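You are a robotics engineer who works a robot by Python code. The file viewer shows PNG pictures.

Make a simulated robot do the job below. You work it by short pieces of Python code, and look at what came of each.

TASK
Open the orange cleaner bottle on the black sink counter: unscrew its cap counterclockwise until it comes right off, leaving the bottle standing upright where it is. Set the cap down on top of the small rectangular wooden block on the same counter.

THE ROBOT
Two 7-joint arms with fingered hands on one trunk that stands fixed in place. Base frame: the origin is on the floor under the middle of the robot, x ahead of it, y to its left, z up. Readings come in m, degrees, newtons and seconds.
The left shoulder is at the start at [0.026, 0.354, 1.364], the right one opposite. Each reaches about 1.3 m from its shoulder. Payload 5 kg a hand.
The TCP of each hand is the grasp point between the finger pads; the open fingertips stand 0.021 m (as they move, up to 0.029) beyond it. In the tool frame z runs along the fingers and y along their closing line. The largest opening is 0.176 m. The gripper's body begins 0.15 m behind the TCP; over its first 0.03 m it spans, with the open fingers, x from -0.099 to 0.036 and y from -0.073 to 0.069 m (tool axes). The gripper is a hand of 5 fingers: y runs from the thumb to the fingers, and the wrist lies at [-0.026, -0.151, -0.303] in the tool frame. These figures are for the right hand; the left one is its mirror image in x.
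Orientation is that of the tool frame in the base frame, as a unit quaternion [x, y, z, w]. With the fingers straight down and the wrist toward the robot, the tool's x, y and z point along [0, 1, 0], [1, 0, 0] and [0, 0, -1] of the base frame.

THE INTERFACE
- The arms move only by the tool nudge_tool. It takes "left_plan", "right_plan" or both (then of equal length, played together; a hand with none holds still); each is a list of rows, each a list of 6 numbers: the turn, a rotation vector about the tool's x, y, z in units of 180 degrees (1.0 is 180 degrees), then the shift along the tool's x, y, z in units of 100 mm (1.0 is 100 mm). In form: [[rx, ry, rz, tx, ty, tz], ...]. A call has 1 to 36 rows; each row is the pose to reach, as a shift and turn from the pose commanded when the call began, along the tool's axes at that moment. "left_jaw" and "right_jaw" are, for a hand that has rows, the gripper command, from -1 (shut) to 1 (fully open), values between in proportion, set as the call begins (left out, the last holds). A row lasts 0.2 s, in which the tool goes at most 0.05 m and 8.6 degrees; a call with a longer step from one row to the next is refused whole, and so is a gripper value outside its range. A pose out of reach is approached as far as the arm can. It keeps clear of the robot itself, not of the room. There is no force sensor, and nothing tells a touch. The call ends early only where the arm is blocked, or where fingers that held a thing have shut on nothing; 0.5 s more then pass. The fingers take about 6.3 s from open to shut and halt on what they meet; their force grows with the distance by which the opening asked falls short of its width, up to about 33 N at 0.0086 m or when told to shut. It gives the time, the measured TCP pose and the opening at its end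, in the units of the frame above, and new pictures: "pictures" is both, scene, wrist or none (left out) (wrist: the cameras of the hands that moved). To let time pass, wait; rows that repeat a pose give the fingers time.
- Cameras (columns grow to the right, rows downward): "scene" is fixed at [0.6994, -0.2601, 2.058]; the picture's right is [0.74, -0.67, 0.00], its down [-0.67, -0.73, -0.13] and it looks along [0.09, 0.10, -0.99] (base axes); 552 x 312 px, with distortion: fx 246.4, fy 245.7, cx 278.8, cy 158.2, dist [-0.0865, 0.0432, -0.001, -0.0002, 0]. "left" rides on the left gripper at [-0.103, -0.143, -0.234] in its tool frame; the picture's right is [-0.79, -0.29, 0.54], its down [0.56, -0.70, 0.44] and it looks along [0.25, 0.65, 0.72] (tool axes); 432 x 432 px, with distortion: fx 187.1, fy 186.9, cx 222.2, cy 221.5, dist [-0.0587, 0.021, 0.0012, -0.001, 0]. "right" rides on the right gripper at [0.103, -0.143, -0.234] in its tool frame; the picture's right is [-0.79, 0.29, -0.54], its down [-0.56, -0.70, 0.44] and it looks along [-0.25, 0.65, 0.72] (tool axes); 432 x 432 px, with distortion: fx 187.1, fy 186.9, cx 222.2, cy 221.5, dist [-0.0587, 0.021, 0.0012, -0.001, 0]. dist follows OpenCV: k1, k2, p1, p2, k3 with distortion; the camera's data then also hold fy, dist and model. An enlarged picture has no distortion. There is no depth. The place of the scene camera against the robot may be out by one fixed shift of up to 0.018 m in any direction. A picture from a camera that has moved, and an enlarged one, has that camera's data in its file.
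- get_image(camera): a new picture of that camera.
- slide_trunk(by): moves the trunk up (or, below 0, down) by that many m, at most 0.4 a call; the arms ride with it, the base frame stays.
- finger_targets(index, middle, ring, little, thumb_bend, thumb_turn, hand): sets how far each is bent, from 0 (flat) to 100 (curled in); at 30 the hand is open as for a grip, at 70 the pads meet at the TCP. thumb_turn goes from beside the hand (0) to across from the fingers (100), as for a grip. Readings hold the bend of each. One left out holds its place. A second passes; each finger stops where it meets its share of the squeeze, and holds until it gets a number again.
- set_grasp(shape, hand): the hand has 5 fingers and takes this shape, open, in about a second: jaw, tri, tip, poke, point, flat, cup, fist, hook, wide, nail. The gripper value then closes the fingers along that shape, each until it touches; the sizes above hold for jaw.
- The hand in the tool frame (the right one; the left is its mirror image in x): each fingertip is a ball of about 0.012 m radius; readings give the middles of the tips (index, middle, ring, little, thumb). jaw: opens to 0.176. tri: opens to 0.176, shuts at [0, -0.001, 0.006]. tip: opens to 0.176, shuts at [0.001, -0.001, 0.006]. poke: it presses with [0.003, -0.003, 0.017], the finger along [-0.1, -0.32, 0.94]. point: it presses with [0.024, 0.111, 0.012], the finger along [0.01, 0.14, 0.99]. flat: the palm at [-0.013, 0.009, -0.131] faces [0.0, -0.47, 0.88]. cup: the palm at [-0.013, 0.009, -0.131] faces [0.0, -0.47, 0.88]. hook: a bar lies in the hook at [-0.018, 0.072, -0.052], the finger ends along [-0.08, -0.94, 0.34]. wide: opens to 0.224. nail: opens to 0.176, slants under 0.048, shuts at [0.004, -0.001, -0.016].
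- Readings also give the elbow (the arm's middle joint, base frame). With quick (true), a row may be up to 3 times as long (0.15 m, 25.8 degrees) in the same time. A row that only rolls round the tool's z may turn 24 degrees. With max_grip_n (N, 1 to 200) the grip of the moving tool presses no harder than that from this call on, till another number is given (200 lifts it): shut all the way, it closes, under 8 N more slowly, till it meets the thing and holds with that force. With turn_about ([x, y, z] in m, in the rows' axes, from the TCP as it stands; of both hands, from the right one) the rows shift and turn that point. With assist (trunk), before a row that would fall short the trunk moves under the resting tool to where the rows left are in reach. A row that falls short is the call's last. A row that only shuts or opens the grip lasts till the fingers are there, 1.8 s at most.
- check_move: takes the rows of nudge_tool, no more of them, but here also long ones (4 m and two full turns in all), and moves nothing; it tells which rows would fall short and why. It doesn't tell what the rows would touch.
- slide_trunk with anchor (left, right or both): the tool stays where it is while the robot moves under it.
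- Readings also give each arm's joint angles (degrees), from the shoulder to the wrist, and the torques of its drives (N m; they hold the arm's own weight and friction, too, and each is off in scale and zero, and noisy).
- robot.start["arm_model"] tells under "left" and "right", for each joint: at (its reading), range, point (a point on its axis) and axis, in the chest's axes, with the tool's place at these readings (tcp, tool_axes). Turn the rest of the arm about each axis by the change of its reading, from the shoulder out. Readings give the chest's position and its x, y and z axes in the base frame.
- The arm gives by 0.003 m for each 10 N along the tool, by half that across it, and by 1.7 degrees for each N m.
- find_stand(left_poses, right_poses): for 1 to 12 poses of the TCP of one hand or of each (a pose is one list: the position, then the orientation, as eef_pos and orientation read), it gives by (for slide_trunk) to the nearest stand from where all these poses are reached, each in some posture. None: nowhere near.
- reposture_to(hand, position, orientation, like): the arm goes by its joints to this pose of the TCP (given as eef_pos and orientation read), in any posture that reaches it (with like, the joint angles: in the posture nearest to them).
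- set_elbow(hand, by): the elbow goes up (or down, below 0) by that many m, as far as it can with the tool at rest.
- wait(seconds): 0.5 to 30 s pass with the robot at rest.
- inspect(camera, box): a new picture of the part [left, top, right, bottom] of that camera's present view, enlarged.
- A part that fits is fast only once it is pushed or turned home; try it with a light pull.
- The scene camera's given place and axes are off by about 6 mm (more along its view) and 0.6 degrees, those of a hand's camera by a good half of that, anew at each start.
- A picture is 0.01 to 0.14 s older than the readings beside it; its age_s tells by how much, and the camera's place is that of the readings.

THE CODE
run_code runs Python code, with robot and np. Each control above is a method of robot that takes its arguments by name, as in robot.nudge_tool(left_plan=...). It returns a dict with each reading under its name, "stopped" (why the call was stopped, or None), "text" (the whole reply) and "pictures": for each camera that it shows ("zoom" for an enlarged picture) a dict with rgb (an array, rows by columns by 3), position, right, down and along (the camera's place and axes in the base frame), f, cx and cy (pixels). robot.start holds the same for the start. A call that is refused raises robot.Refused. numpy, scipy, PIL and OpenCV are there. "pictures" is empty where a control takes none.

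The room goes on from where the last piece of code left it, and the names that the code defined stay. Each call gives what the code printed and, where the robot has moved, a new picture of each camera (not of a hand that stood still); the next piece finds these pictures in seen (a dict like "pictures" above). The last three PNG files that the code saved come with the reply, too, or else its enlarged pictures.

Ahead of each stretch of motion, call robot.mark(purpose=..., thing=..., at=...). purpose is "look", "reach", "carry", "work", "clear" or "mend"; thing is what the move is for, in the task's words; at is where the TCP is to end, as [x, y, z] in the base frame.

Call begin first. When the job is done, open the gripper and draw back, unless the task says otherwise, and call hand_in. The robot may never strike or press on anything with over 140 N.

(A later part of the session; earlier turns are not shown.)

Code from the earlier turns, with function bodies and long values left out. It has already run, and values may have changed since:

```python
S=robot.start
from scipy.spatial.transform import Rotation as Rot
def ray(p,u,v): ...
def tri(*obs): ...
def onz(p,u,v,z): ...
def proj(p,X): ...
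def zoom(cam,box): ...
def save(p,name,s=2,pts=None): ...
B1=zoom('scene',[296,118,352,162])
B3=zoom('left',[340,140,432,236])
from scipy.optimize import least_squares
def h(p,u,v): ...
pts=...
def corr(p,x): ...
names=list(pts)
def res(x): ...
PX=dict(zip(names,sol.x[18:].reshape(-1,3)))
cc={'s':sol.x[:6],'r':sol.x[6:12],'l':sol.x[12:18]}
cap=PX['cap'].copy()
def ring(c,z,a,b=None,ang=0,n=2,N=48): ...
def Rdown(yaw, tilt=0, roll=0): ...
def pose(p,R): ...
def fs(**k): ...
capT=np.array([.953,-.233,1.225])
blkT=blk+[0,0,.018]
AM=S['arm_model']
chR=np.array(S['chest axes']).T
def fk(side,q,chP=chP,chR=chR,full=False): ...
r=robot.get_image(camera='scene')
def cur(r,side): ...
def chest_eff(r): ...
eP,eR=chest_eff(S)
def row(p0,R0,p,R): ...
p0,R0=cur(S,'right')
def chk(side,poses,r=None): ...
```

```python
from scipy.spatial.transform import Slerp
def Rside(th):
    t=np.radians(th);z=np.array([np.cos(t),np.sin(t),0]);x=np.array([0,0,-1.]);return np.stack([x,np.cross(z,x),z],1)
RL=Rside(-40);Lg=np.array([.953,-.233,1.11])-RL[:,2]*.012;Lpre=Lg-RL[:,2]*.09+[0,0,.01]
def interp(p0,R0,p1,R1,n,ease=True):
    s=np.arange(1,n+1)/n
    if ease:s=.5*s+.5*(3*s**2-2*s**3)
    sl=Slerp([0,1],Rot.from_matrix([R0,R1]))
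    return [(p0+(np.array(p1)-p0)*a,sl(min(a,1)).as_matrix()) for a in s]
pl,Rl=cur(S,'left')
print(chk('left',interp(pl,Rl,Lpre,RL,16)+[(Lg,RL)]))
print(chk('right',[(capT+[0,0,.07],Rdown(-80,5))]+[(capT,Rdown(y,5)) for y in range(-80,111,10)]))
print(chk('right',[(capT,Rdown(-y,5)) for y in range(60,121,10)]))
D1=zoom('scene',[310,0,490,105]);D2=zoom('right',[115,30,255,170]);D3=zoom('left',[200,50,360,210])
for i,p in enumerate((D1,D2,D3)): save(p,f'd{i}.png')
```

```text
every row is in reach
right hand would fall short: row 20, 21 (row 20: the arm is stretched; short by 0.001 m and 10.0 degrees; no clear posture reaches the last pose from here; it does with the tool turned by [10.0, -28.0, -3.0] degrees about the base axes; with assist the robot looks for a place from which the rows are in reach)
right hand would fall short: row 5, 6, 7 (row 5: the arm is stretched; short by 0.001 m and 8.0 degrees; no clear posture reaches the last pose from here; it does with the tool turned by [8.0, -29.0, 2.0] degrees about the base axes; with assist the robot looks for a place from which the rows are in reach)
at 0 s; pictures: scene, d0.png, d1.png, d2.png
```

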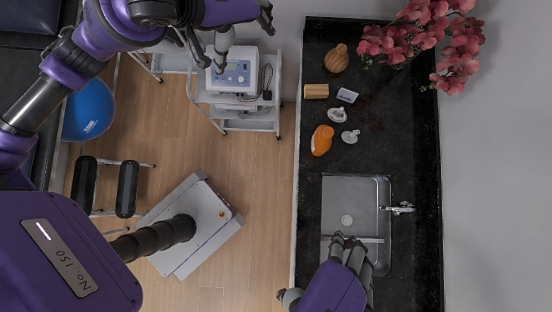

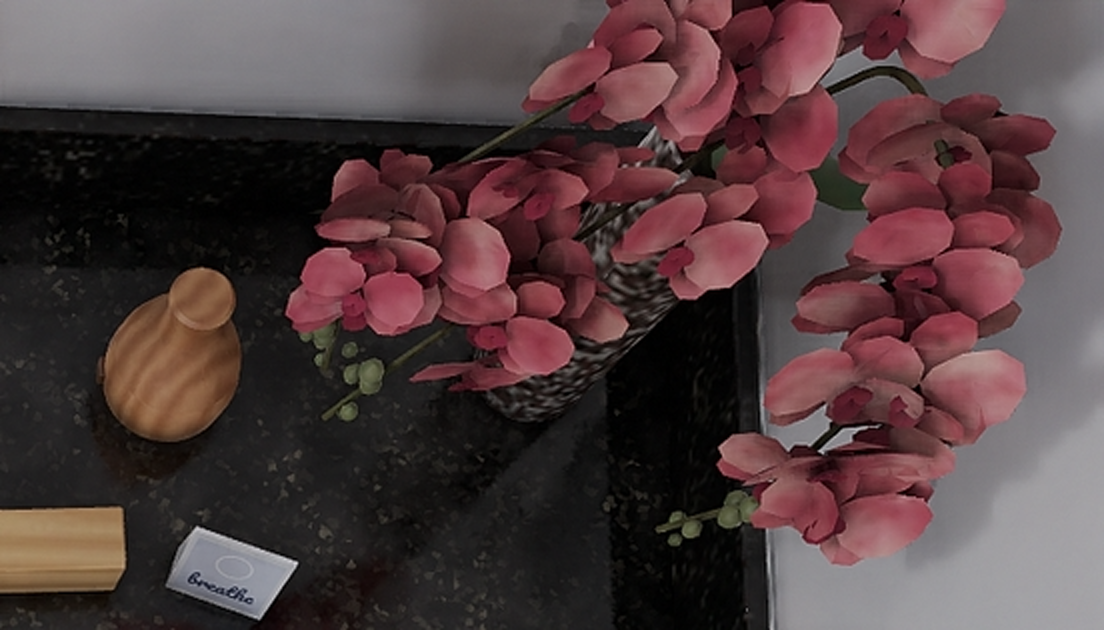

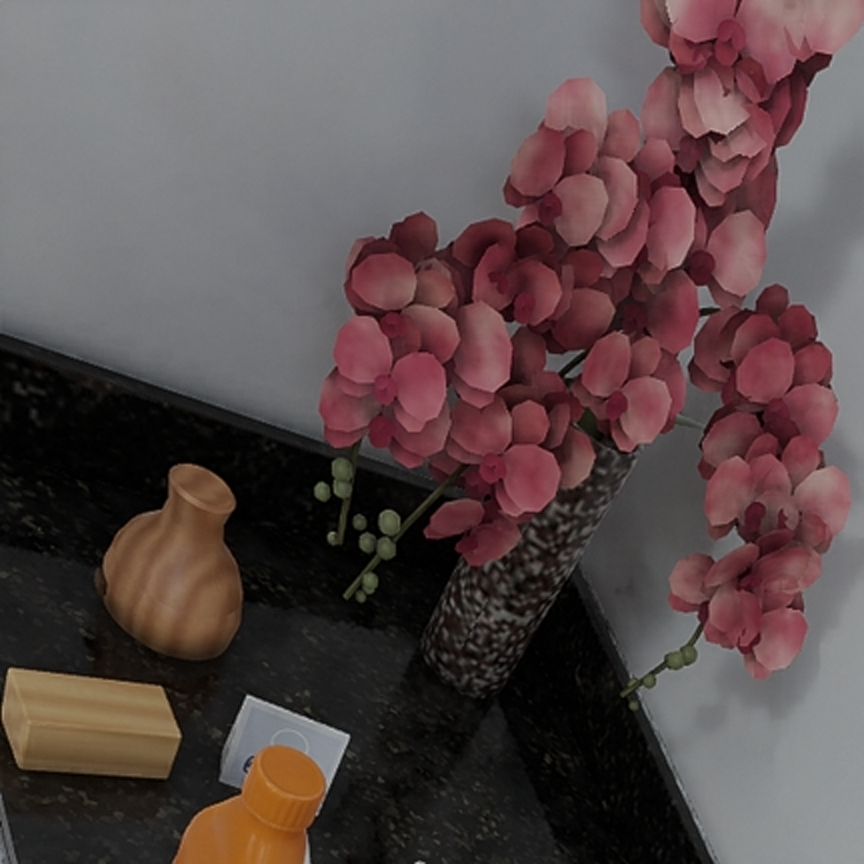

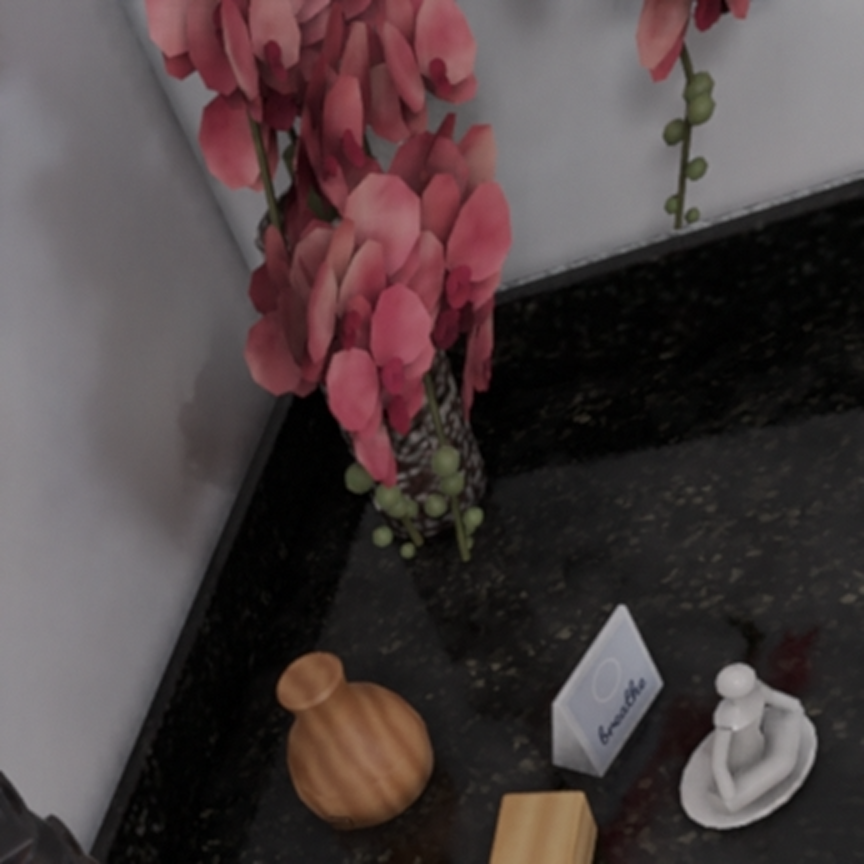

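```python
cD=[corr(D1,cc['s']),corr(D2,cc['r']),corr(D3,cc['l'])]
for n,o in {'diff':[(202,298),(201,488),(310,680)],'bud':[(325,417),(346,597),(465,560)],'flower':[(353,306),(385,389),(392,372)],'bud2':[(657,530),(622,696),(679,228)]}.items():
    print(n,tri(*[h(p,*uv) for p,uv in zip(cD,o)]))
robot.mark(purpose='reach',thing='cap of the orange cleaner bottle',at=[.953,-.233,1.226])
r=robot.set_grasp(shape='tri',hand='right');print(r['text'])
```

```text
diff (array([ 1.2784, -0.0096,  1.1138]), [0.0006, 0.0009, 0.0004])
bud (array([ 1.2778, -0.1332,  1.1183]), [0.001, 0.0004, 0.0008])
flower (array([ 1.2297, -0.1207,  1.2909]), [0.0015, 0.0007, 0.0021])
bud2 (array([ 1.3571, -0.3444,  1.1611]), [0.0008, 0.0006, 0.0013])
time_s: 0.9
left_eef_pos: [0.9092, 0.1238, 1.3538]
left_orientation: [0.707, 0.707, 0.001, -0.001]
left_finger_gap: 0.1757
left_shape: jaw
left_bend: [30.0, 30.0, 30.0, 30.0, 30.0, 97.0]
left_fingertips: [[-0.0111, 0.0994, 0.0056], [0.0186, 0.1002, 0.006], [0.048, 0.1003, 0.0006], [0.0756, 0.0973, -0.0322], [0.0005, -0.1019, 0.0036]]
left_joint angles: [90.5, 13.0, -48.8, 76.9, 44.7, -105.3, 43.3]
left_joint torques: [67.66, 4.42, 31.61, 7.19, -5.11, 5.9, 0.67]
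left_elbow: [0.5185, 0.4391, 1.3815]
right_eef_pos: [0.6291, -0.4611, 1.417]
right_orientation: [0.707, 0.707, -0.003, 0.001]
right_finger_gap: 0.174
right_shape: tri
right_bend: [31.0, 30.0, 94.0, 92.0, 31.0, 97.0]
right_fingertips: [[0.0152, 0.0987, 0.0057], [-0.0153, 0.1002, 0.0073], [-0.0436, -0.0121, -0.0926], [-0.0638, -0.0173, -0.0969], [0.0002, -0.101, 0.0045]]
right_joint angles: [88.5, 56.3, -34.8, 115.1, 77.4, -116.3, 45.3]
right_joint torques: [39.14, 3.74, 22.2, -8.18, -4.16, 3.77, 0.41]
right_elbow: [0.3193, -0.7581, 1.3785]
trunk travel left (down, up): [-0.522, 0.279]
chest position: [0.0259, -0.0006, 1.3621]
chest axes: [[0.9993, 0.0004, -0.0381], [-0.0004, 1.0, 0.0001], [0.0381, -0.0001, 0.9993]]
at 1 s; pictures: scene
```

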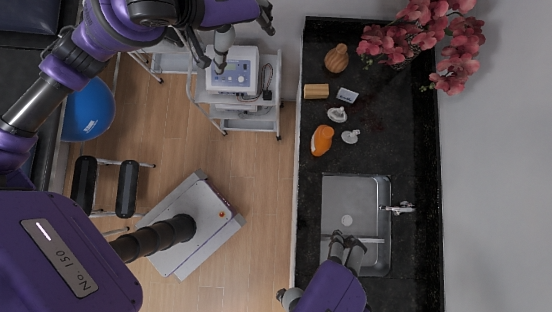

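```python
CMD={'left':[np.array([.9088,.1228,1.3543]),Rdown(0)],'right':[np.array([.6301,-.4610,1.418]),Rdown(0)]}
LOG=[]
def show(r,sides=('left','right')):
    print('t',r['time_s'],'stopped',r['stopped'],'chest',r['chest position'])
    for s in sides:
        p,R=cur(r,s);print(s,p,'err mm',np.round((p-CMD[s][0])*1e3,1),'deg',np.round(np.degrees(Rot.from_matrix(R@CMD[s][1].T).as_rotvec()),2),'gap',r[s+'_finger_gap'],'bend',r[s+'_bend'])
        t=np.array(r[s+'_fingertips']);print('  tips',t[[0,1,4]].tolist(),'\n  q',r[s+'_joint angles'],'tau',r[s+'_joint torques'],'elbow',r[s+'_elbow'])
def go(left=None,right=None,**k):
    for s,P in(('left',left),('right',right)):
        if P is not None:k[s+'_plan']=[row(*CMD[s],p,R) for p,R in P]
    r=robot.nudge_tool(**k)
    for s,P in(('left',left),('right',right)):
        if P is not None:CMD[s]=[np.array(P[-1][0],float),P[-1][1]]
    LOG.append((r,{s:(CMD[s][0].copy(),CMD[s][1].copy()) for s in CMD}))
    extra=[l for l in r['text'].split('\n') if not l.startswith(('left_','right_','time_s','trunk travel','chest'))]
    if extra:print(extra)
    show(r);return r
robot.mark(purpose='reach',thing='orange cleaner bottle',at=Lg.tolist())
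r=robot.set_grasp(shape='tri',hand='left');show(r,['left'])
Rpre=np.array([.953,-.233,1.285])
PL=interp(*CMD['left'],Lpre,RL,18);PR=interp(*CMD['right'],Rpre,Rdown(-78,5),18)
r=go(left=PL,right=PR,left_jaw=.65,right_jaw=-.2)
```

```text
t 1.8 stopped None chest [0.0258, -0.0006, 1.3621]
left [0.909  0.1236 1.3541] err mm [ 0.2  0.8 -0.2] deg [0.24 0.08 0.16] gap 0.1738 bend [31.0, 30.0, 94.0, 92.0, 31.0, 97.0]
  tips [[-0.0147, 0.0989, 0.0054], [0.0156, 0.1001, 0.0064], [0.0005, -0.1019, 0.0036]] 
  q [90.6, 12.9, -48.8, 76.9, 44.6, -105.3, 43.4] tau [67.1, 4.31, 31.78, 5.77, -4.96, 5.56, 0.43] elbow [0.5191, 0.439, 1.3787]
["left joints allow a turn about the tool's z of: [310.0, -70.0]", "right joints allow a turn about the tool's z of: [10.0, -160.0]"]
t 6.0 stopped None chest [0.0254, 0.0001, 1.3649]
left [ 0.8741 -0.1684  1.1195] err mm [-0.8 -1.  -0.5] deg [-0.03 -0.08  0.13] gap 0.1461 bend [37.0, 37.0, 95.0, 96.0, 37.0, 98.0]
  tips [[-0.0151, 0.0843, 0.0069], [0.0153, 0.0848, 0.0072], [-0.0005, -0.0873, 0.0047]] 
  q [35.8, -2.5, -57.7, 91.6, -50.7, -63.2, 157.0] tau [48.67, -12.73, 21.17, 18.88, -9.43, 4.5, 0.23] elbow [0.3218, 0.3027, 0.9617]
right [ 0.9525 -0.2341  1.2853] err mm [-0.5 -1.1  0.3] deg [-0.46  0.47 -0.08] gap 0.0694 bend [54.0, 54.0, 95.0, 96.0, 55.0, 100.0]
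  tips [[0.0148, 0.0481, 0.0071], [-0.0143, 0.048, 0.0073], [-0.0002, -0.0509, 0.0058]] 
  q [113.7, 1.0, -110.8, 43.4, 79.8, -110.3, 108.9] tau [63.9, 5.46, 13.86, -20.27, -6.15, -0.5, 0.06] elbow [0.4927, -0.3283, 1.5429]
at 6 s; pictures: scene, right, left
```

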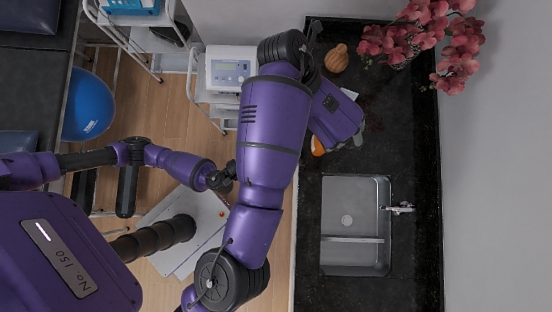

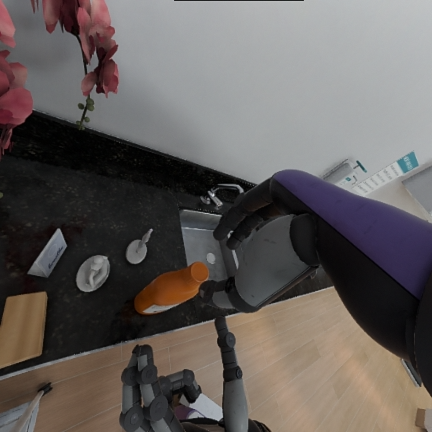

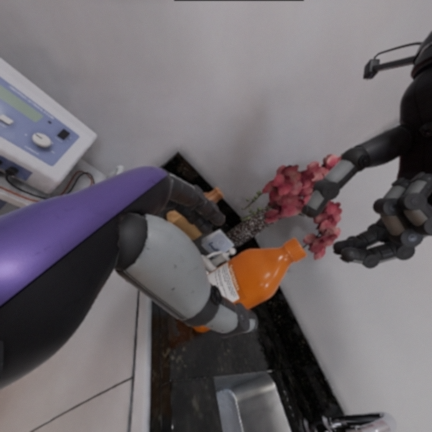

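```python
E1=zoom('right',[130,230,230,330]);E2=zoom('left',[255,180,355,280]);E3=zoom('left',[185,220,305,340])
M=np.vstack([ring(cap,cap[2]-.001,.019),ring(cap,cap[2]-.024,.0195),ring(cap,.995,.050,.030,50,2.4),ring(cap,1.11,.051,.030,50,2.4)])
pr,Rr=cur(r,'right');tipsR=pr+np.array(r['right_fingertips'])@Rr.T
pl,Rl=cur(r,'left');tipsL=pl+np.array(r['left_fingertips'])@Rl.T
for i,p in enumerate((E1,E2,E3)): save(p,f'e{i}.png',pts=np.vstack([M,tipsR,tipsL]))
rE=r
```

```text
at 6 s; pictures: e0.png, e1.png, e2.png
```

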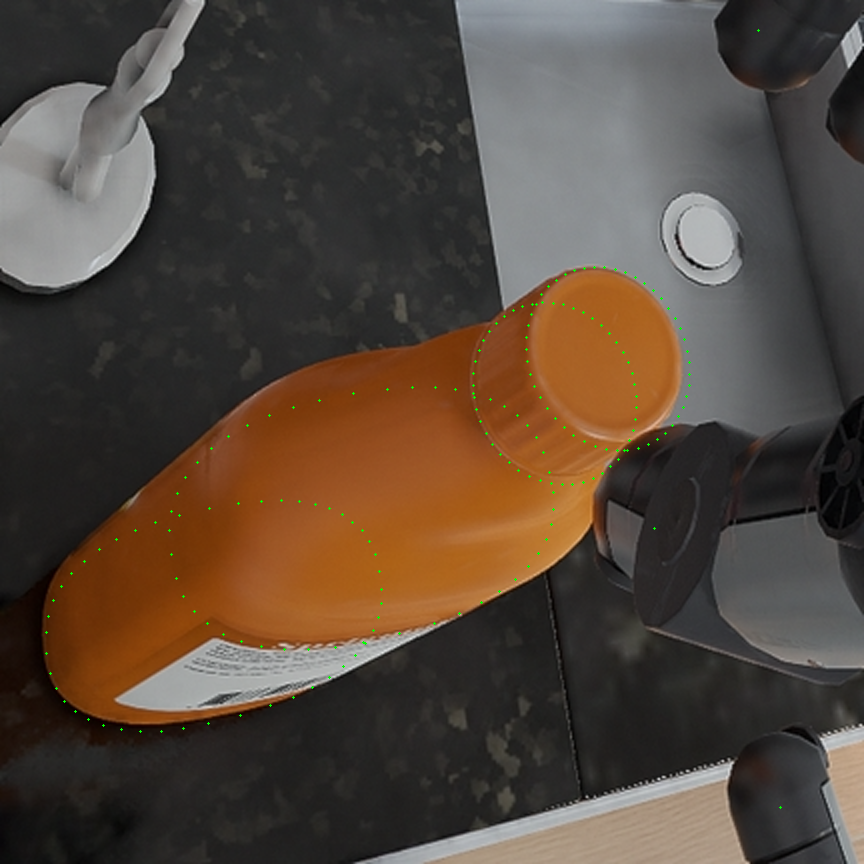

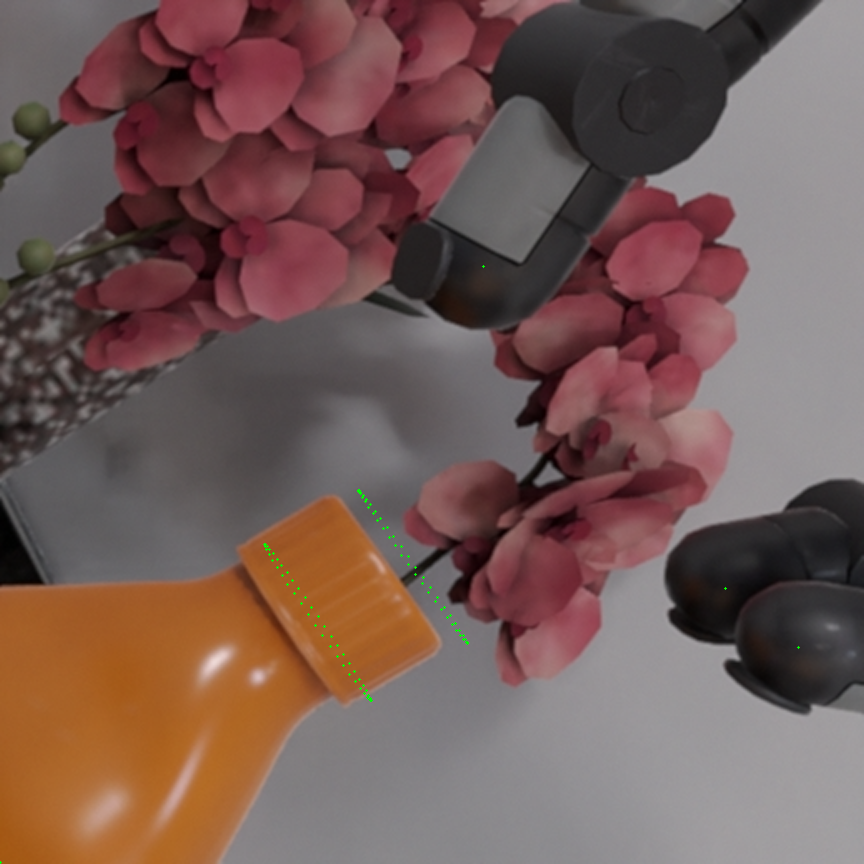

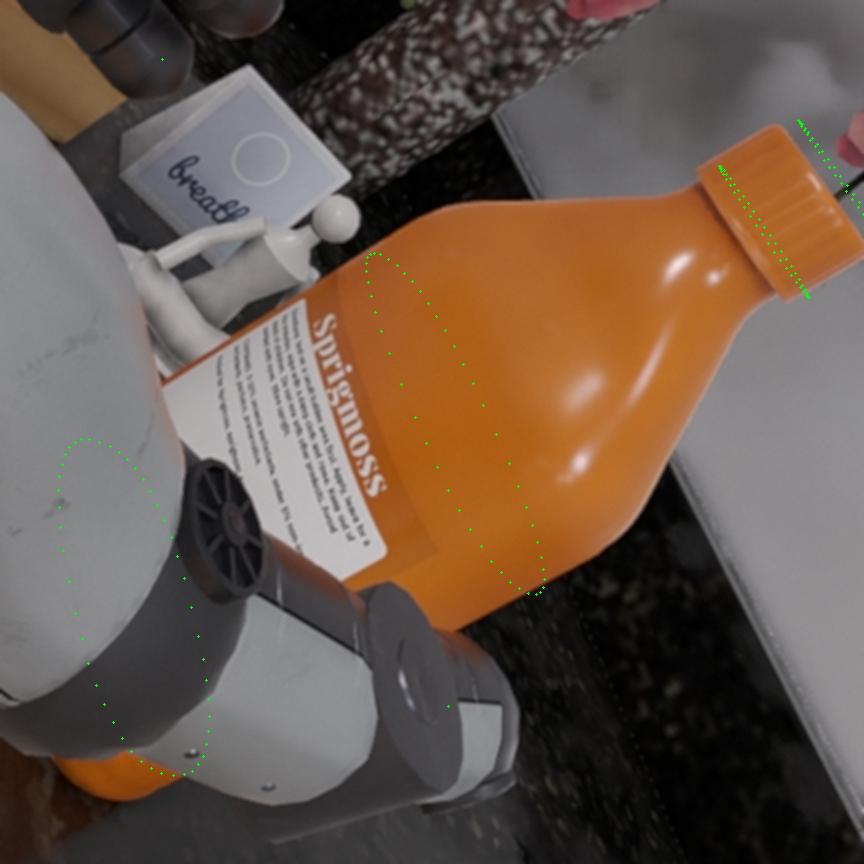

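```python
obs=[]  # name, cam, time id, pic, u, v
for n in names:
    for k,p,u,v in pts[n]: obs.append((n,k,0,p,u,v))
obs+=[('labTL','l',0,B3,370,592),('labBL','l',0,B3,347,732),
('cap','r',1,E1,606,356),('f2head','r',1,E1,150,64),('labBL','r',1,E1,115,700),('labTL','r',1,E1,209,638),
('cap','l',1,E2,388,569),('sgTL','l',1,E3,249,66),('sgTR','l',1,E3,351,176),('sgBL','l',1,E3,121,176),('head1','l',1,E3,336,219),('labTR','l',1,E3,387,553),('labTL','l',1,E3,304,299)]
tipobs=[('r',0,'l',E2,724,579),('r',1,'l',E2,797,642),('r',4,'l',E2,487,268),('r',0,'r',E1,770,36),('l',4,'r',E1,780,786),('l',0,'l',E3,147,52)]
nm=sorted({o[0] for o in obs});RD={0:S,1:rE};side={'l':'left','r':'right'}
def campic(x,k,t,p):
    if k=='s':return corr(p,x[:6])
    P,R=cur(RD[t],side[k]);m=x[6:12] if k=='r' else x[12:18]
    i=18+12*t+(0 if k=='r' else 6);e=x[i:i+6]
    return corr(p,np.r_[R@m[:3]+e[:3]+np.cross(e[3:],np.array(p['position'])-P),R@m[3:]+e[3:]])
def res2(x):
    X=dict(zip(nm,x[42:].reshape(-1,3)));r=[]
    for n,k,t,p,u,v in obs: r+=list((proj(campic(x,k,t,p),X[n])[0]-np.array(h(p,u,v)[1:]))/.8)
    for hk,j,k,p,u,v in tipobs:
        i=30+(0 if hk=='r' else 6);T=(tipsR if hk=='r' else tipsL)[j]+x[i:i+3]
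        r+=list((proj(campic(x,k,1,p),T)[0]-np.array(h(p,u,v)[1:]))/3)
    r+=list(x[:3]/.010)+list(x[3:6]/np.radians(.4))
    for i in(6,12): r+=list(x[i:i+3]/.0025)+list(x[i+3:i+6]/np.radians(.25))
    for i in(18,24,30,36): r+=list(x[i:i+3]/.001)+list(x[i+3:i+6]/np.radians(.2))
    return np.array(r)
x0=np.r_[np.zeros(42),np.array([PX.get(n,cap-[0,0,.15]) for n in nm]).ravel()]
s2=least_squares(res2,x0,x_scale=.01);print(s2.cost);print(s2.x[:42].reshape(-1,6))
cov=np.linalg.inv(s2.jac.T@s2.jac);sd=np.sqrt(np.diag(cov))[42:].reshape(-1,3)
PX2=dict(zip(nm,s2.x[42:].reshape(-1,3)))
for n,d in zip(nm,sd):print(n,PX2[n],d)
d=PX2['labTL']-PX2['labTR'];print(np.degrees(np.arctan2(d[1],d[0])));d=PX2['labBL']-PX2['labBR'];print(np.degrees(np.arctan2(d[1],d[0])))
print(np.round(s2.fun,1))
```

```text
154.8594860888221
[[-0.0018 -0.0077 -0.0268  0.0026 -0.0014 -0.0013]
 [ 0.0032 -0.0003 -0.0027  0.0003  0.0015  0.0087]
 [-0.0092  0.0052  0.0078  0.0055  0.0037  0.0039]
 [ 0.002   0.0003  0.0001 -0.0022 -0.0012  0.0018]
 [ 0.0003  0.0021  0.0007  0.0058 -0.0008  0.0044]
 [-0.0019 -0.0008  0.0029  0.0026 -0.0026 -0.0081]
 [-0.0003 -0.0015 -0.0034  0.004  -0.0003 -0.0046]]
blkBC [ 1.1348 -0.108   0.9841] [0.0019 0.0011 0.0024]
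blkBD [ 1.0582 -0.041   0.9835] [0.0016 0.0012 0.0024]
blkTA [ 1.0889 -0.0056  1.0304] [0.0017 0.0012 0.0023]
blkTB [ 1.1668 -0.0721  1.0295] [0.0019 0.0011 0.0023]
blkTC [ 1.1344 -0.1077  1.03  ] [0.0017 0.001  0.0021]
blkTD [ 1.0572 -0.0425  1.0313] [0.0015 0.0011 0.0021]
cap [ 0.953  -0.2341  1.2308] [0.0009 0.0007 0.0008]
f2head [ 1.0793 -0.3032  1.0874] [0.0013 0.0009 0.0015]
f2top [ 1.081  -0.3033  1.1192] [0.0013 0.0009 0.0014]
head1 [ 1.1117 -0.1954  1.0729] [0.0015 0.0009 0.0016]
labBL [ 0.9654 -0.1905  1.0127] [0.0012 0.0011 0.0023]
labBR [ 0.9119 -0.2432  1.0134] [0.0011 0.0009 0.0016]
labTL [ 0.9656 -0.1904  1.0962] [0.001  0.0008 0.0012]
labTR [ 0.9111 -0.2434  1.0965] [0.001  0.0008 0.0011]
sgBL [ 1.168  -0.1327  0.9824] [0.0019 0.0011 0.0022]
sgBR [ 1.2047 -0.2026  0.9792] [0.0022 0.0012 0.0029]
sgTL [ 1.1813 -0.1259  1.0593] [0.0018 0.001  0.0018]
sgTR [ 1.2168 -0.1955  1.0592] [0.0019 0.001  0.0019]
44.25243211044391
44.514241913102325
[-0.1  0.   0.7 -0.3  0.   0.7  0.3 -0.3 -0.6  0.2  0.2 -0.2 -0.6 -0.6  0.5  0.3  0.2 -0.1 -0.3  1.2  0.8 -0.5 -0.8  0.4 -0.2 -0.2 -0.1  0.3  0.1 -0.3  0.4
 -0.2 -0.7  0.2  0.2 -0.3  0.1  0.3 -0.7  0.2 -0.7 -0.1  0.1  1.  -0.6  0.8 -0.8 -0.8 -0.3 -0.4 -0.4 -0.1  0.3 -0.8 -0.1  0.2 -0.2 -0.1  0.1 -0.5  0.3  0.2
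 -0.6  0.6 -0.3 -0.2 -0.4 -0.9  0.5  1.1 -0.4 -0.9 -0.2  0.3  0.1 -0.9 -0.9  0.7 -0.8  1.6 -0.4 -0.1  1.7 -0.6  0.   1.3  0.9 -1.3  0.8 -0.5  0.9  1.4 -0.7
 -0.9  1.4 -1.2 -0.3  0.2  1.9 -2.2 -1.3  1.1  0.5  0.8  0.1  0.4  0.8  0.7 -0.1 -0.8 -0.5  0.4  0.   0.1 -0.3 -0.1 -0.   0.8 -0.5  0.6 -0.   0.4 -2.8 -1.9
 -1.7 -0.1 -1.   1.4 10.  -6.4 -0.2 -0.8 -2.7  0.4 -0.2 -0.2  1.3 -0.1 -1.1  0.1  0.4  2.  -3.7  2.1  3.1  1.3  0.9  0.9  2.   0.3  0.1 -0.6 -0.4  0.5  0.3
  2.1  0.7  1.7 -0.2  1.3 -1.9 -0.8  2.9  0.7 -0.7 -2.3 -0.3 -1.5 -3.4  1.2 -0.1 -1.3]
at 6 s; pictures: none, as the robot has not moved
```

```python
tipobs[-1]=('l',1,'l',E3,147,52)
s2=least_squares(res2,x0,x_scale=.01);print(s2.cost);print(s2.x[:42].reshape(-1,6))
cov=np.linalg.inv(s2.jac.T@s2.jac);sd=np.sqrt(np.diag(cov))[42:].reshape(-1,3)
PX2=dict(zip(nm,s2.x[42:].reshape(-1,3)))
for n,d in zip(nm,sd):print(n,PX2[n],d)
d=PX2['labTL']-PX2['labTR'];print(np.degrees(np.arctan2(d[1],d[0])));d=PX2['labBL']-PX2['labBR'];print(np.degrees(np.arctan2(d[1],d[0])))
print(np.round(s2.fun,1))
cap=PX2['cap'].copy()
M=np.vstack([ring(cap,cap[2]-.001,.0185),ring(cap,cap[2]-.023,.019),ring(cap,.995,.050,.030,45,2.4),ring(cap,1.11,.051,.030,45,2.4)])
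for i,(k,p) in enumerate((('r',E1),('l',E3))): save(campic(s2.x,k,1,p),f'e{i}.png',pts=np.vstack([M,tipsR,tipsL]))
save(campic(s2.x,'s',0,B1),'e2.png',pts=M)
```

```text
45.38696235450329
[[-0.0051 -0.0064 -0.0175  0.0012 -0.0003  0.    ]
 [ 0.0038 -0.0032 -0.0055  0.0014 -0.0004  0.007 ]
 [-0.0017  0.0014  0.0034  0.0049  0.0036 -0.0001]
 [ 0.0004 -0.0007  0.0001 -0.0034  0.0007  0.0028]
 [ 0.0003  0.0002 -0.0012  0.0032  0.0026  0.0021]
 [-0.0006 -0.0002  0.0009  0.0008 -0.0031 -0.0074]
 [-0.0001  0.0006  0.0003  0.0013 -0.0004 -0.0002]]
blkBC [ 1.1377 -0.1047  0.9743] [0.0019 0.0011 0.0024]
blkBD [ 1.0598 -0.0367  0.9732] [0.0017 0.0012 0.0024]
blkTA [ 1.0915 -0.0004  1.0203] [0.0018 0.0012 0.0023]
blkTB [ 1.1706 -0.0681  1.0199] [0.002  0.0011 0.0023]
blkTC [ 1.1375 -0.1044  1.021 ] [0.0018 0.001  0.0021]
blkTD [ 1.059  -0.0382  1.0218] [0.0016 0.0011 0.0021]
cap [ 0.9529 -0.233   1.2269] [0.0009 0.0007 0.0009]
f2head [ 1.081  -0.3031  1.0814] [0.0013 0.0009 0.0015]
f2top [ 1.0827 -0.3032  1.1137] [0.0013 0.0009 0.0015]
head1 [ 1.1142 -0.1936  1.0656] [0.0015 0.0009 0.0016]
labBL [ 0.9649 -0.1892  1.0045] [0.0012 0.0011 0.0023]
labBR [ 0.9104 -0.2427  1.0068] [0.0012 0.001  0.0017]
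labTL [ 0.9653 -0.1889  1.0897] [0.001  0.0008 0.0012]
labTR [ 0.9099 -0.2429  1.0908] [0.001  0.0008 0.0011]
sgBL [ 1.1714 -0.1299  0.9728] [0.0019 0.0011 0.0022]
sgBR [ 1.2086 -0.201   0.9701] [0.0023 0.0012 0.0029]
sgTL [ 1.1852 -0.1228  1.0509] [0.0018 0.001  0.0018]
sgTR [ 1.2211 -0.1935  1.0513] [0.0019 0.001  0.0019]
44.27023231014849
44.48050109329924
[ 0.1 -0.1  0.3 -0.2  0.1  0.5  0.4 -0.4 -0.5  0.1  0.4 -0.  -0.6 -0.6  0.6  0.3  0.2  0.  -0.1  1.2  0.4 -0.4 -0.7  0.1 -0.1 -0.1 -0.7  0.4 -0.  -0.8  0.4
 -0.1 -0.8  0.2  0.2 -0.3  0.1  0.2 -0.4 -0.1 -0.4  0.2 -0.   0.8  0.   0.4 -0.6 -0.4 -0.3 -0.2 -0.2 -0.2  0.4 -0.9 -0.1  0.2 -0.2 -0.1  0.3 -0.5  0.4  0.3
 -0.5  0.5 -0.1 -0.1 -0.5 -0.1  0.4  0.8  0.3 -1.  -0.1  0.7 -0.2 -1.  -0.3  0.7 -0.8  1.9 -0.6  0.2  1.  -0.3 -0.2  0.3  0.9 -0.8  0.4  0.3  0.8  0.8 -0.3
 -1.1  1.5 -1.3 -0.6  0.3  2.  -2.4 -1.4  1.2  0.4  0.7  1.   0.6  0.6  0.7 -0.1 -0.7 -0.9  0.  -0.1 -0.1 -0.5 -0.8 -0.4  0.4  0.2  0.4  0.4 -0.1 -1.1 -1.6
 -1.9 -0.9  0.6  0.5  0.5  0.6 -0.5 -0.6 -1.7  0.2 -0.   0.   1.5 -1.3 -2.2  0.3 -0.1  1.6 -0.7  0.6  1.4  1.1  0.8 -0.   0.4 -0.7  0.1 -1.   0.2  0.8  0.3
  0.2 -1.2  0.9  0.8  0.6 -0.6 -0.2  0.9  0.2 -0.9 -2.1 -0.1  0.6  0.3  0.4 -0.1 -0. ]
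at 6 s; pictures: e0.png, e1.png, e2.png
```

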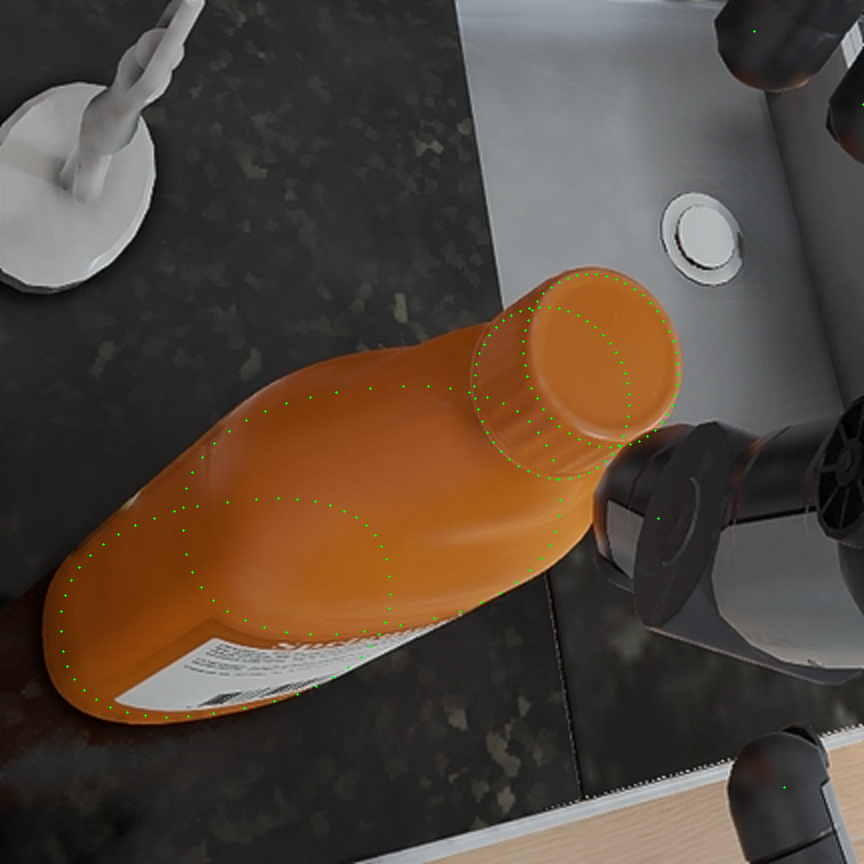

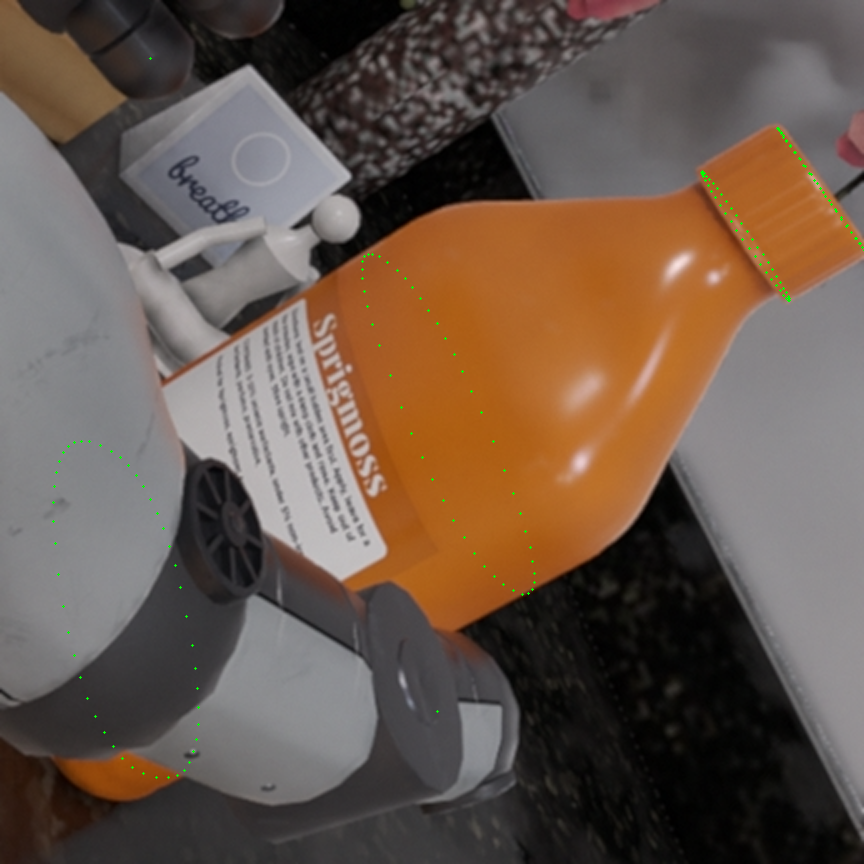

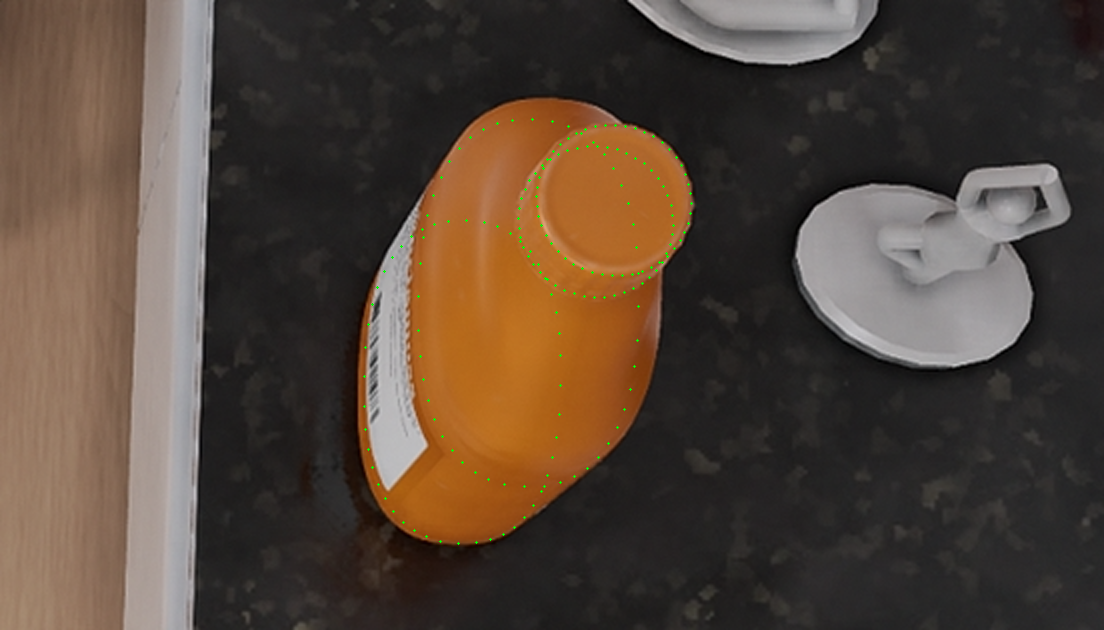

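```python
RL=Rside(-45.5);Lg=np.array([.9533,-.2326,1.108])-RL@np.array([0,-.0014,.006])
g=np.array([0,.0004,.0065]);C=np.array([.9535,-.2323,1.2175])
def capP(yaw,dz=0):
    R=Rdown(yaw,5);return (C+[0,0,dz]-R@g,R)
PL=interp(*CMD['left'],Lg,RL,7);PR=interp(*CMD['right'],*capP(-78),7)
a,b=chk('left',PL,r),chk('right',PR,r);print(a,b)
if a==b=='every row is in reach':
    robot.mark(purpose='reach',thing='orange cleaner bottle and its cap',at=Lg.tolist())
    r=go(left=PL,right=PR)
    F1=zoom('right',[150,220,270,340]);F2=zoom('left',[255,195,375,315]);F3=zoom('right',[70,240,250,420])
    for i,p in enumerate((F1,F2,F3)): save(p,f'e{i}.png')
```

```text
every row is in reach every row is in reach
["left joints allow a turn about the tool's z of: [40.0, -90.0]", "right joints allow a turn about the tool's z of: [10.0, -160.0]"]
t 8.6 stopped None chest [0.0259, 0.0002, 1.3647]
left [ 0.95   -0.2267  1.1082] err mm [-0.1  0.6  0.2] deg [-0.01  0.18 -0.01] gap 0.1461 bend [37.0, 37.0, 95.0, 96.0, 37.0, 98.0]
  tips [[-0.0151, 0.0843, 0.0069], [0.0153, 0.0848, 0.0072], [-0.0005, -0.0873, 0.0047]] 
  q [51.3, -2.5, -69.0, 76.1, -40.8, -59.3, 171.1] tau [58.25, -11.91, 29.1, 16.99, -10.18, 1.78, 0.14] elbow [0.4142, 0.2993, 1.0545]
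right [ 0.9505 -0.2337  1.2244] err mm [-2.8 -2.3  0.5] deg [-0.43  0.13 -0.18] gap 0.0694 bend [54.0, 54.0, 95.0, 96.0, 55.0, 100.0]
  tips [[0.0148, 0.0481, 0.0071], [-0.0143, 0.048, 0.0073], [-0.0002, -0.0509, 0.0058]] 
  q [110.9, 3.0, -111.1, 48.7, 79.3, -108.3, 114.1] tau [65.05, 6.0, 16.49, -19.44, -5.75, -0.87, 0.21] elbow [0.5028, -0.35, 1.5172]
at 9 s; pictures: scene, right, left, e0.png, e1.png, e2.png
```

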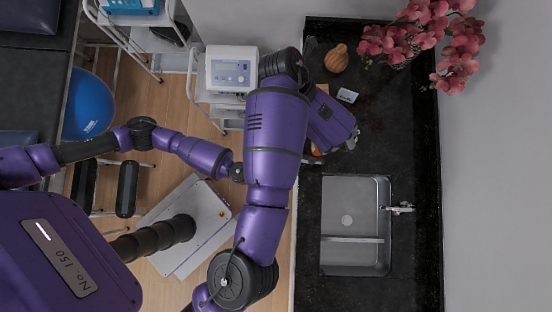

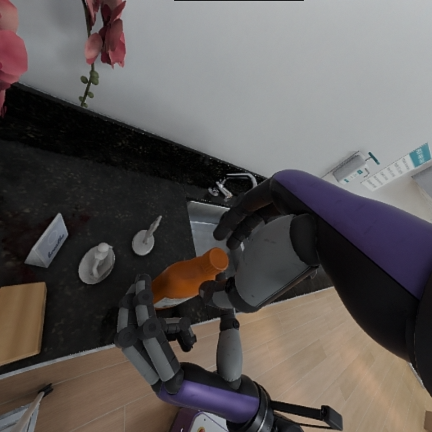

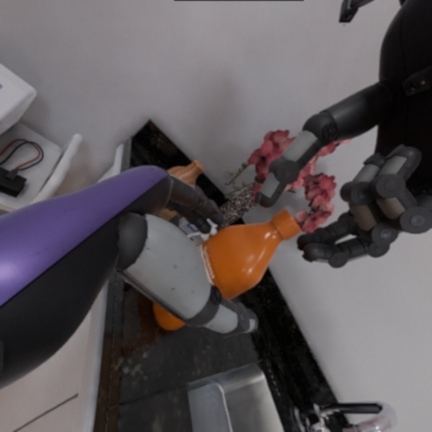

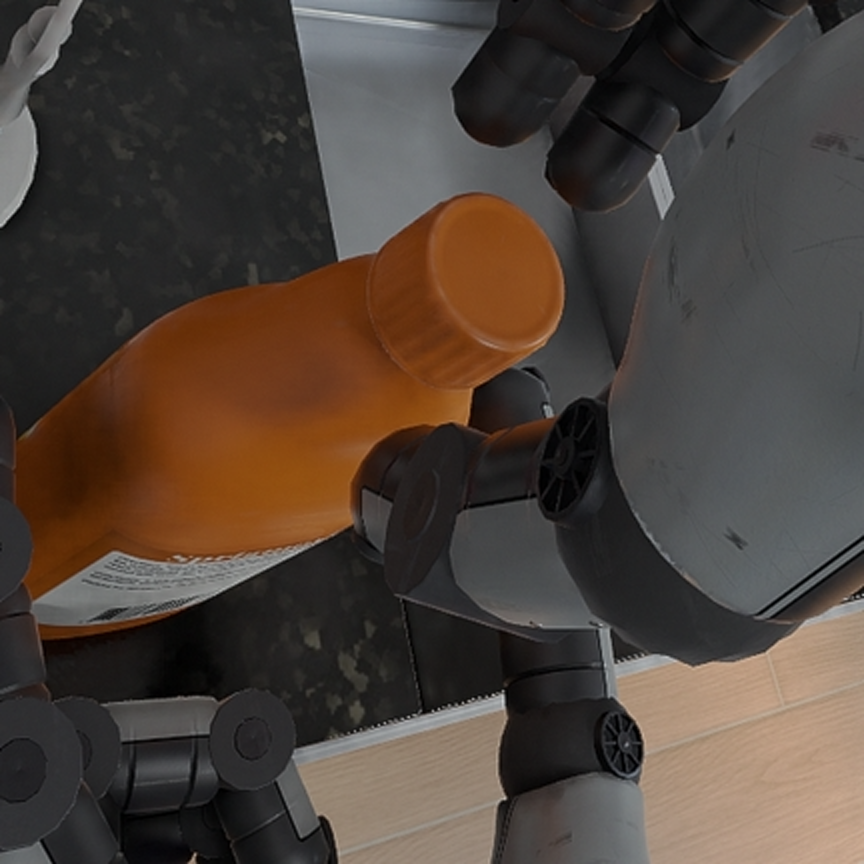

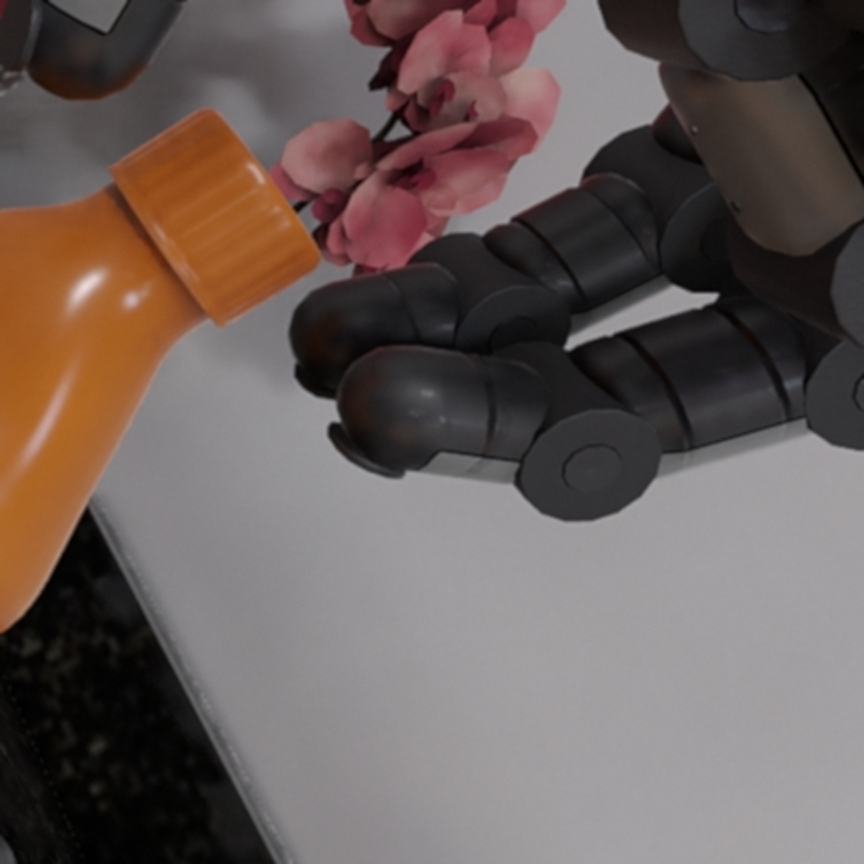

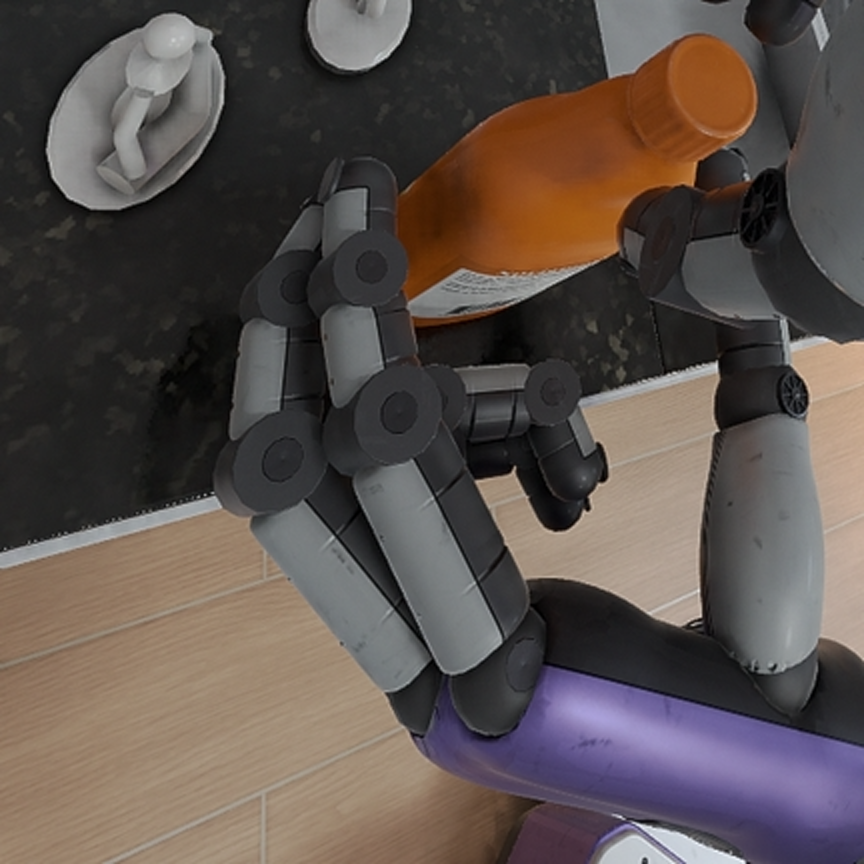

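```python
def cal(p,k,r):
    P,R=cur(r,side[k]);m=s2.x[6:12] if k=='r' else s2.x[12:18]
    return corr(p,np.r_[R@m[:3],R@m[3:]])
f1,f2=cal(F1,'r',r),cal(F2,'l',r)
pr,Rr=cur(r,'right');T=pr+np.array(r['right_fingertips'])@Rr.T
cp=tri(h(f1,497,271),h(f2,267,184));print('cap',cp)
ix=tri(h(f1,503,97),h(f2,343,337));print(ix,T[0]);mi=tri(h(f1,597,162),h(f2,397,404));print(mi,T[1]);print(T[4])
print('cap in tool',Rr.T@(cp[0]-pr),'ix',Rr.T@(ix[0]-pr),'mi',Rr.T@(mi[0]-pr))
pl,Rl=cur(r,'left');print('bottle in left',Rl.T@(cp[0]-pl))
print(proj(f2,T)*2,proj(f1,T)*2)
```

```text
cap (array([ 0.9538, -0.2341,  1.2279]), [0.0, 0.0])
(array([ 0.9745, -0.2785,  1.2241]), [0.001, 0.001]) [ 0.9749 -0.2782  1.2218]
(array([ 0.9451, -0.284 ,  1.2243]), [0.001, 0.001]) [ 0.9464 -0.2841  1.2217]
[ 0.94   -0.1847  1.2138]
cap in tool [ 0.0031  0.0014 -0.0034] ix [0.0143 0.0485 0.0048] mi [-0.0156  0.0479  0.0047]
bottle in left [-0.1197 -0.0028  0.0077]
[[ 336.5423  341.4572]
 [ 388.2874  409.1445]
 [ 843.5653 -179.8897]
 [1037.6959 -232.712 ]
 [  69.2371   31.0578]] [[ 492.0994  102.2653]
 [ 582.9468  164.3313]
 [ 971.8021  309.4612]
 [1106.9092  358.6869]
 [ 408.6876  509.278 ]]
at 9 s; pictures: none, as the robot has not moved
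```

```python
C=np.array([.9562,-.2318,1.2163])
robot.mark(purpose='reach',thing='orange cleaner bottle and its cap',at=capP(-78)[0].tolist())
r=go(left=[(Lg,RL)]*2,right=[capP(-78)]*2,left_jaw=-1,right_jaw=-1)
```

```text
["left joints allow a turn about the tool's z of: [40.0, -90.0]", "right joints allow a turn about the tool's z of: [10.0, -160.0]"]
t 9.5 stopped None chest [0.0248, 0.0001, 1.3634]
left [ 0.9501 -0.2266  1.1081] err mm [0.  0.7 0.1] deg [-0.07  0.03 -0.01] gap 0.1282 bend [40.0, 42.0, 95.0, 96.0, 41.0, 99.0]
  tips [[-0.0158, 0.0771, 0.0074], [0.0146, 0.0745, 0.0062], [0.0003, -0.0759, 0.0051]] 
  q [51.3, -2.5, -69.0, 76.1, -40.9, -59.3, 171.1] tau [58.22, -11.86, 28.98, 14.76, -9.57, 2.08, -0.06] elbow [0.4142, 0.2993, 1.0545]
right [ 0.9535 -0.2326  1.2231] err mm [-2.5 -1.7  0.4] deg [-0.43  0.13 -0.18] gap 0.0473 bend [59.0, 59.0, 95.0, 96.0, 60.0, 100.0]
  tips [[0.0145, 0.0367, 0.0066], [-0.0168, 0.0369, 0.0072], [0.0011, -0.0381, 0.0061]] 
  q [110.6, 2.6, -111.1, 47.7, 79.1, -108.1, 113.6] tau [64.41, 5.88, 15.03, -18.35, -5.93, -0.8, 0.24] elbow [0.5028, -0.34, 1.5159]
at 10 s; pictures: scene, right, left
```

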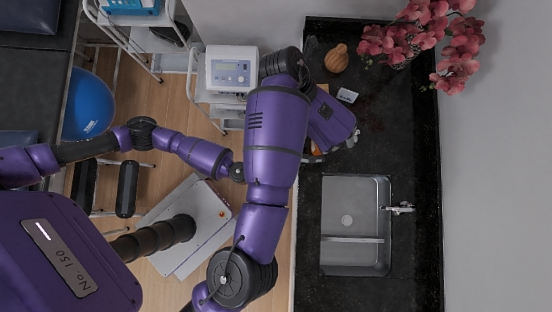

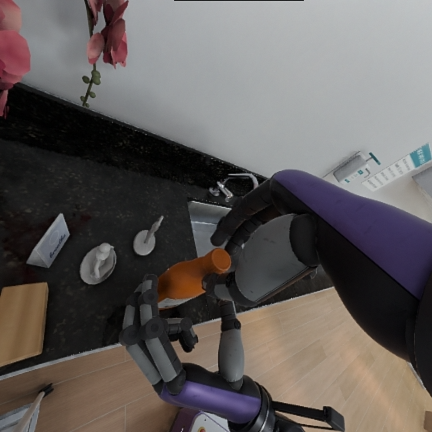

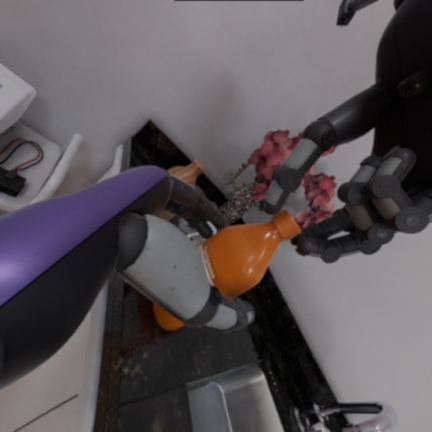

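```python
r=robot.wait(seconds=1.3);show(r)
def looks():
    a=zoom('right',[165,215,275,325]);b=zoom('left',[235,175,335,275])
    save(a,'e0.png');save(b,'e1.png');return a,b
G1,G2=looks()
```

```text
t 11.9 stopped None chest [0.0251, -0.0001, 1.3633]
left [ 0.9502 -0.2282  1.1069] err mm [ 0.1 -0.9 -1.1] deg [-0.01  0.18 -0.01] gap 0.0907 bend [49.0, 49.0, 100.0, 100.0, 50.0, 100.0]
  tips [[-0.0153, 0.0592, 0.0073], [0.0146, 0.0594, 0.0071], [0.0, -0.0599, 0.0056]] 
  q [51.3, -2.6, -68.9, 76.0, -40.8, -59.2, 171.1] tau [58.0, -12.72, 29.56, 16.9, -10.28, 2.34, 0.19] elbow [0.4142, 0.2993, 1.0545]
right [ 0.9552 -0.2314  1.2228] err mm [-0.8 -0.5  0.1] deg [-0.43  0.13 -0.18] gap 0.0273 bend [64.0, 65.0, 100.0, 100.0, 63.0, 100.0]
  tips [[0.0145, 0.0253, 0.0067], [-0.015, 0.0242, 0.0063], [0.0, -0.0292, 0.005]] 
  q [110.5, 2.6, -111.1, 47.6, 79.1, -108.1, 113.6] tau [65.93, 5.39, 15.71, -19.22, -6.08, -0.41, 0.4] elbow [0.5035, -0.3425, 1.5166]
at 12 s; pictures: scene, right, left, e0.png, e1.png
```

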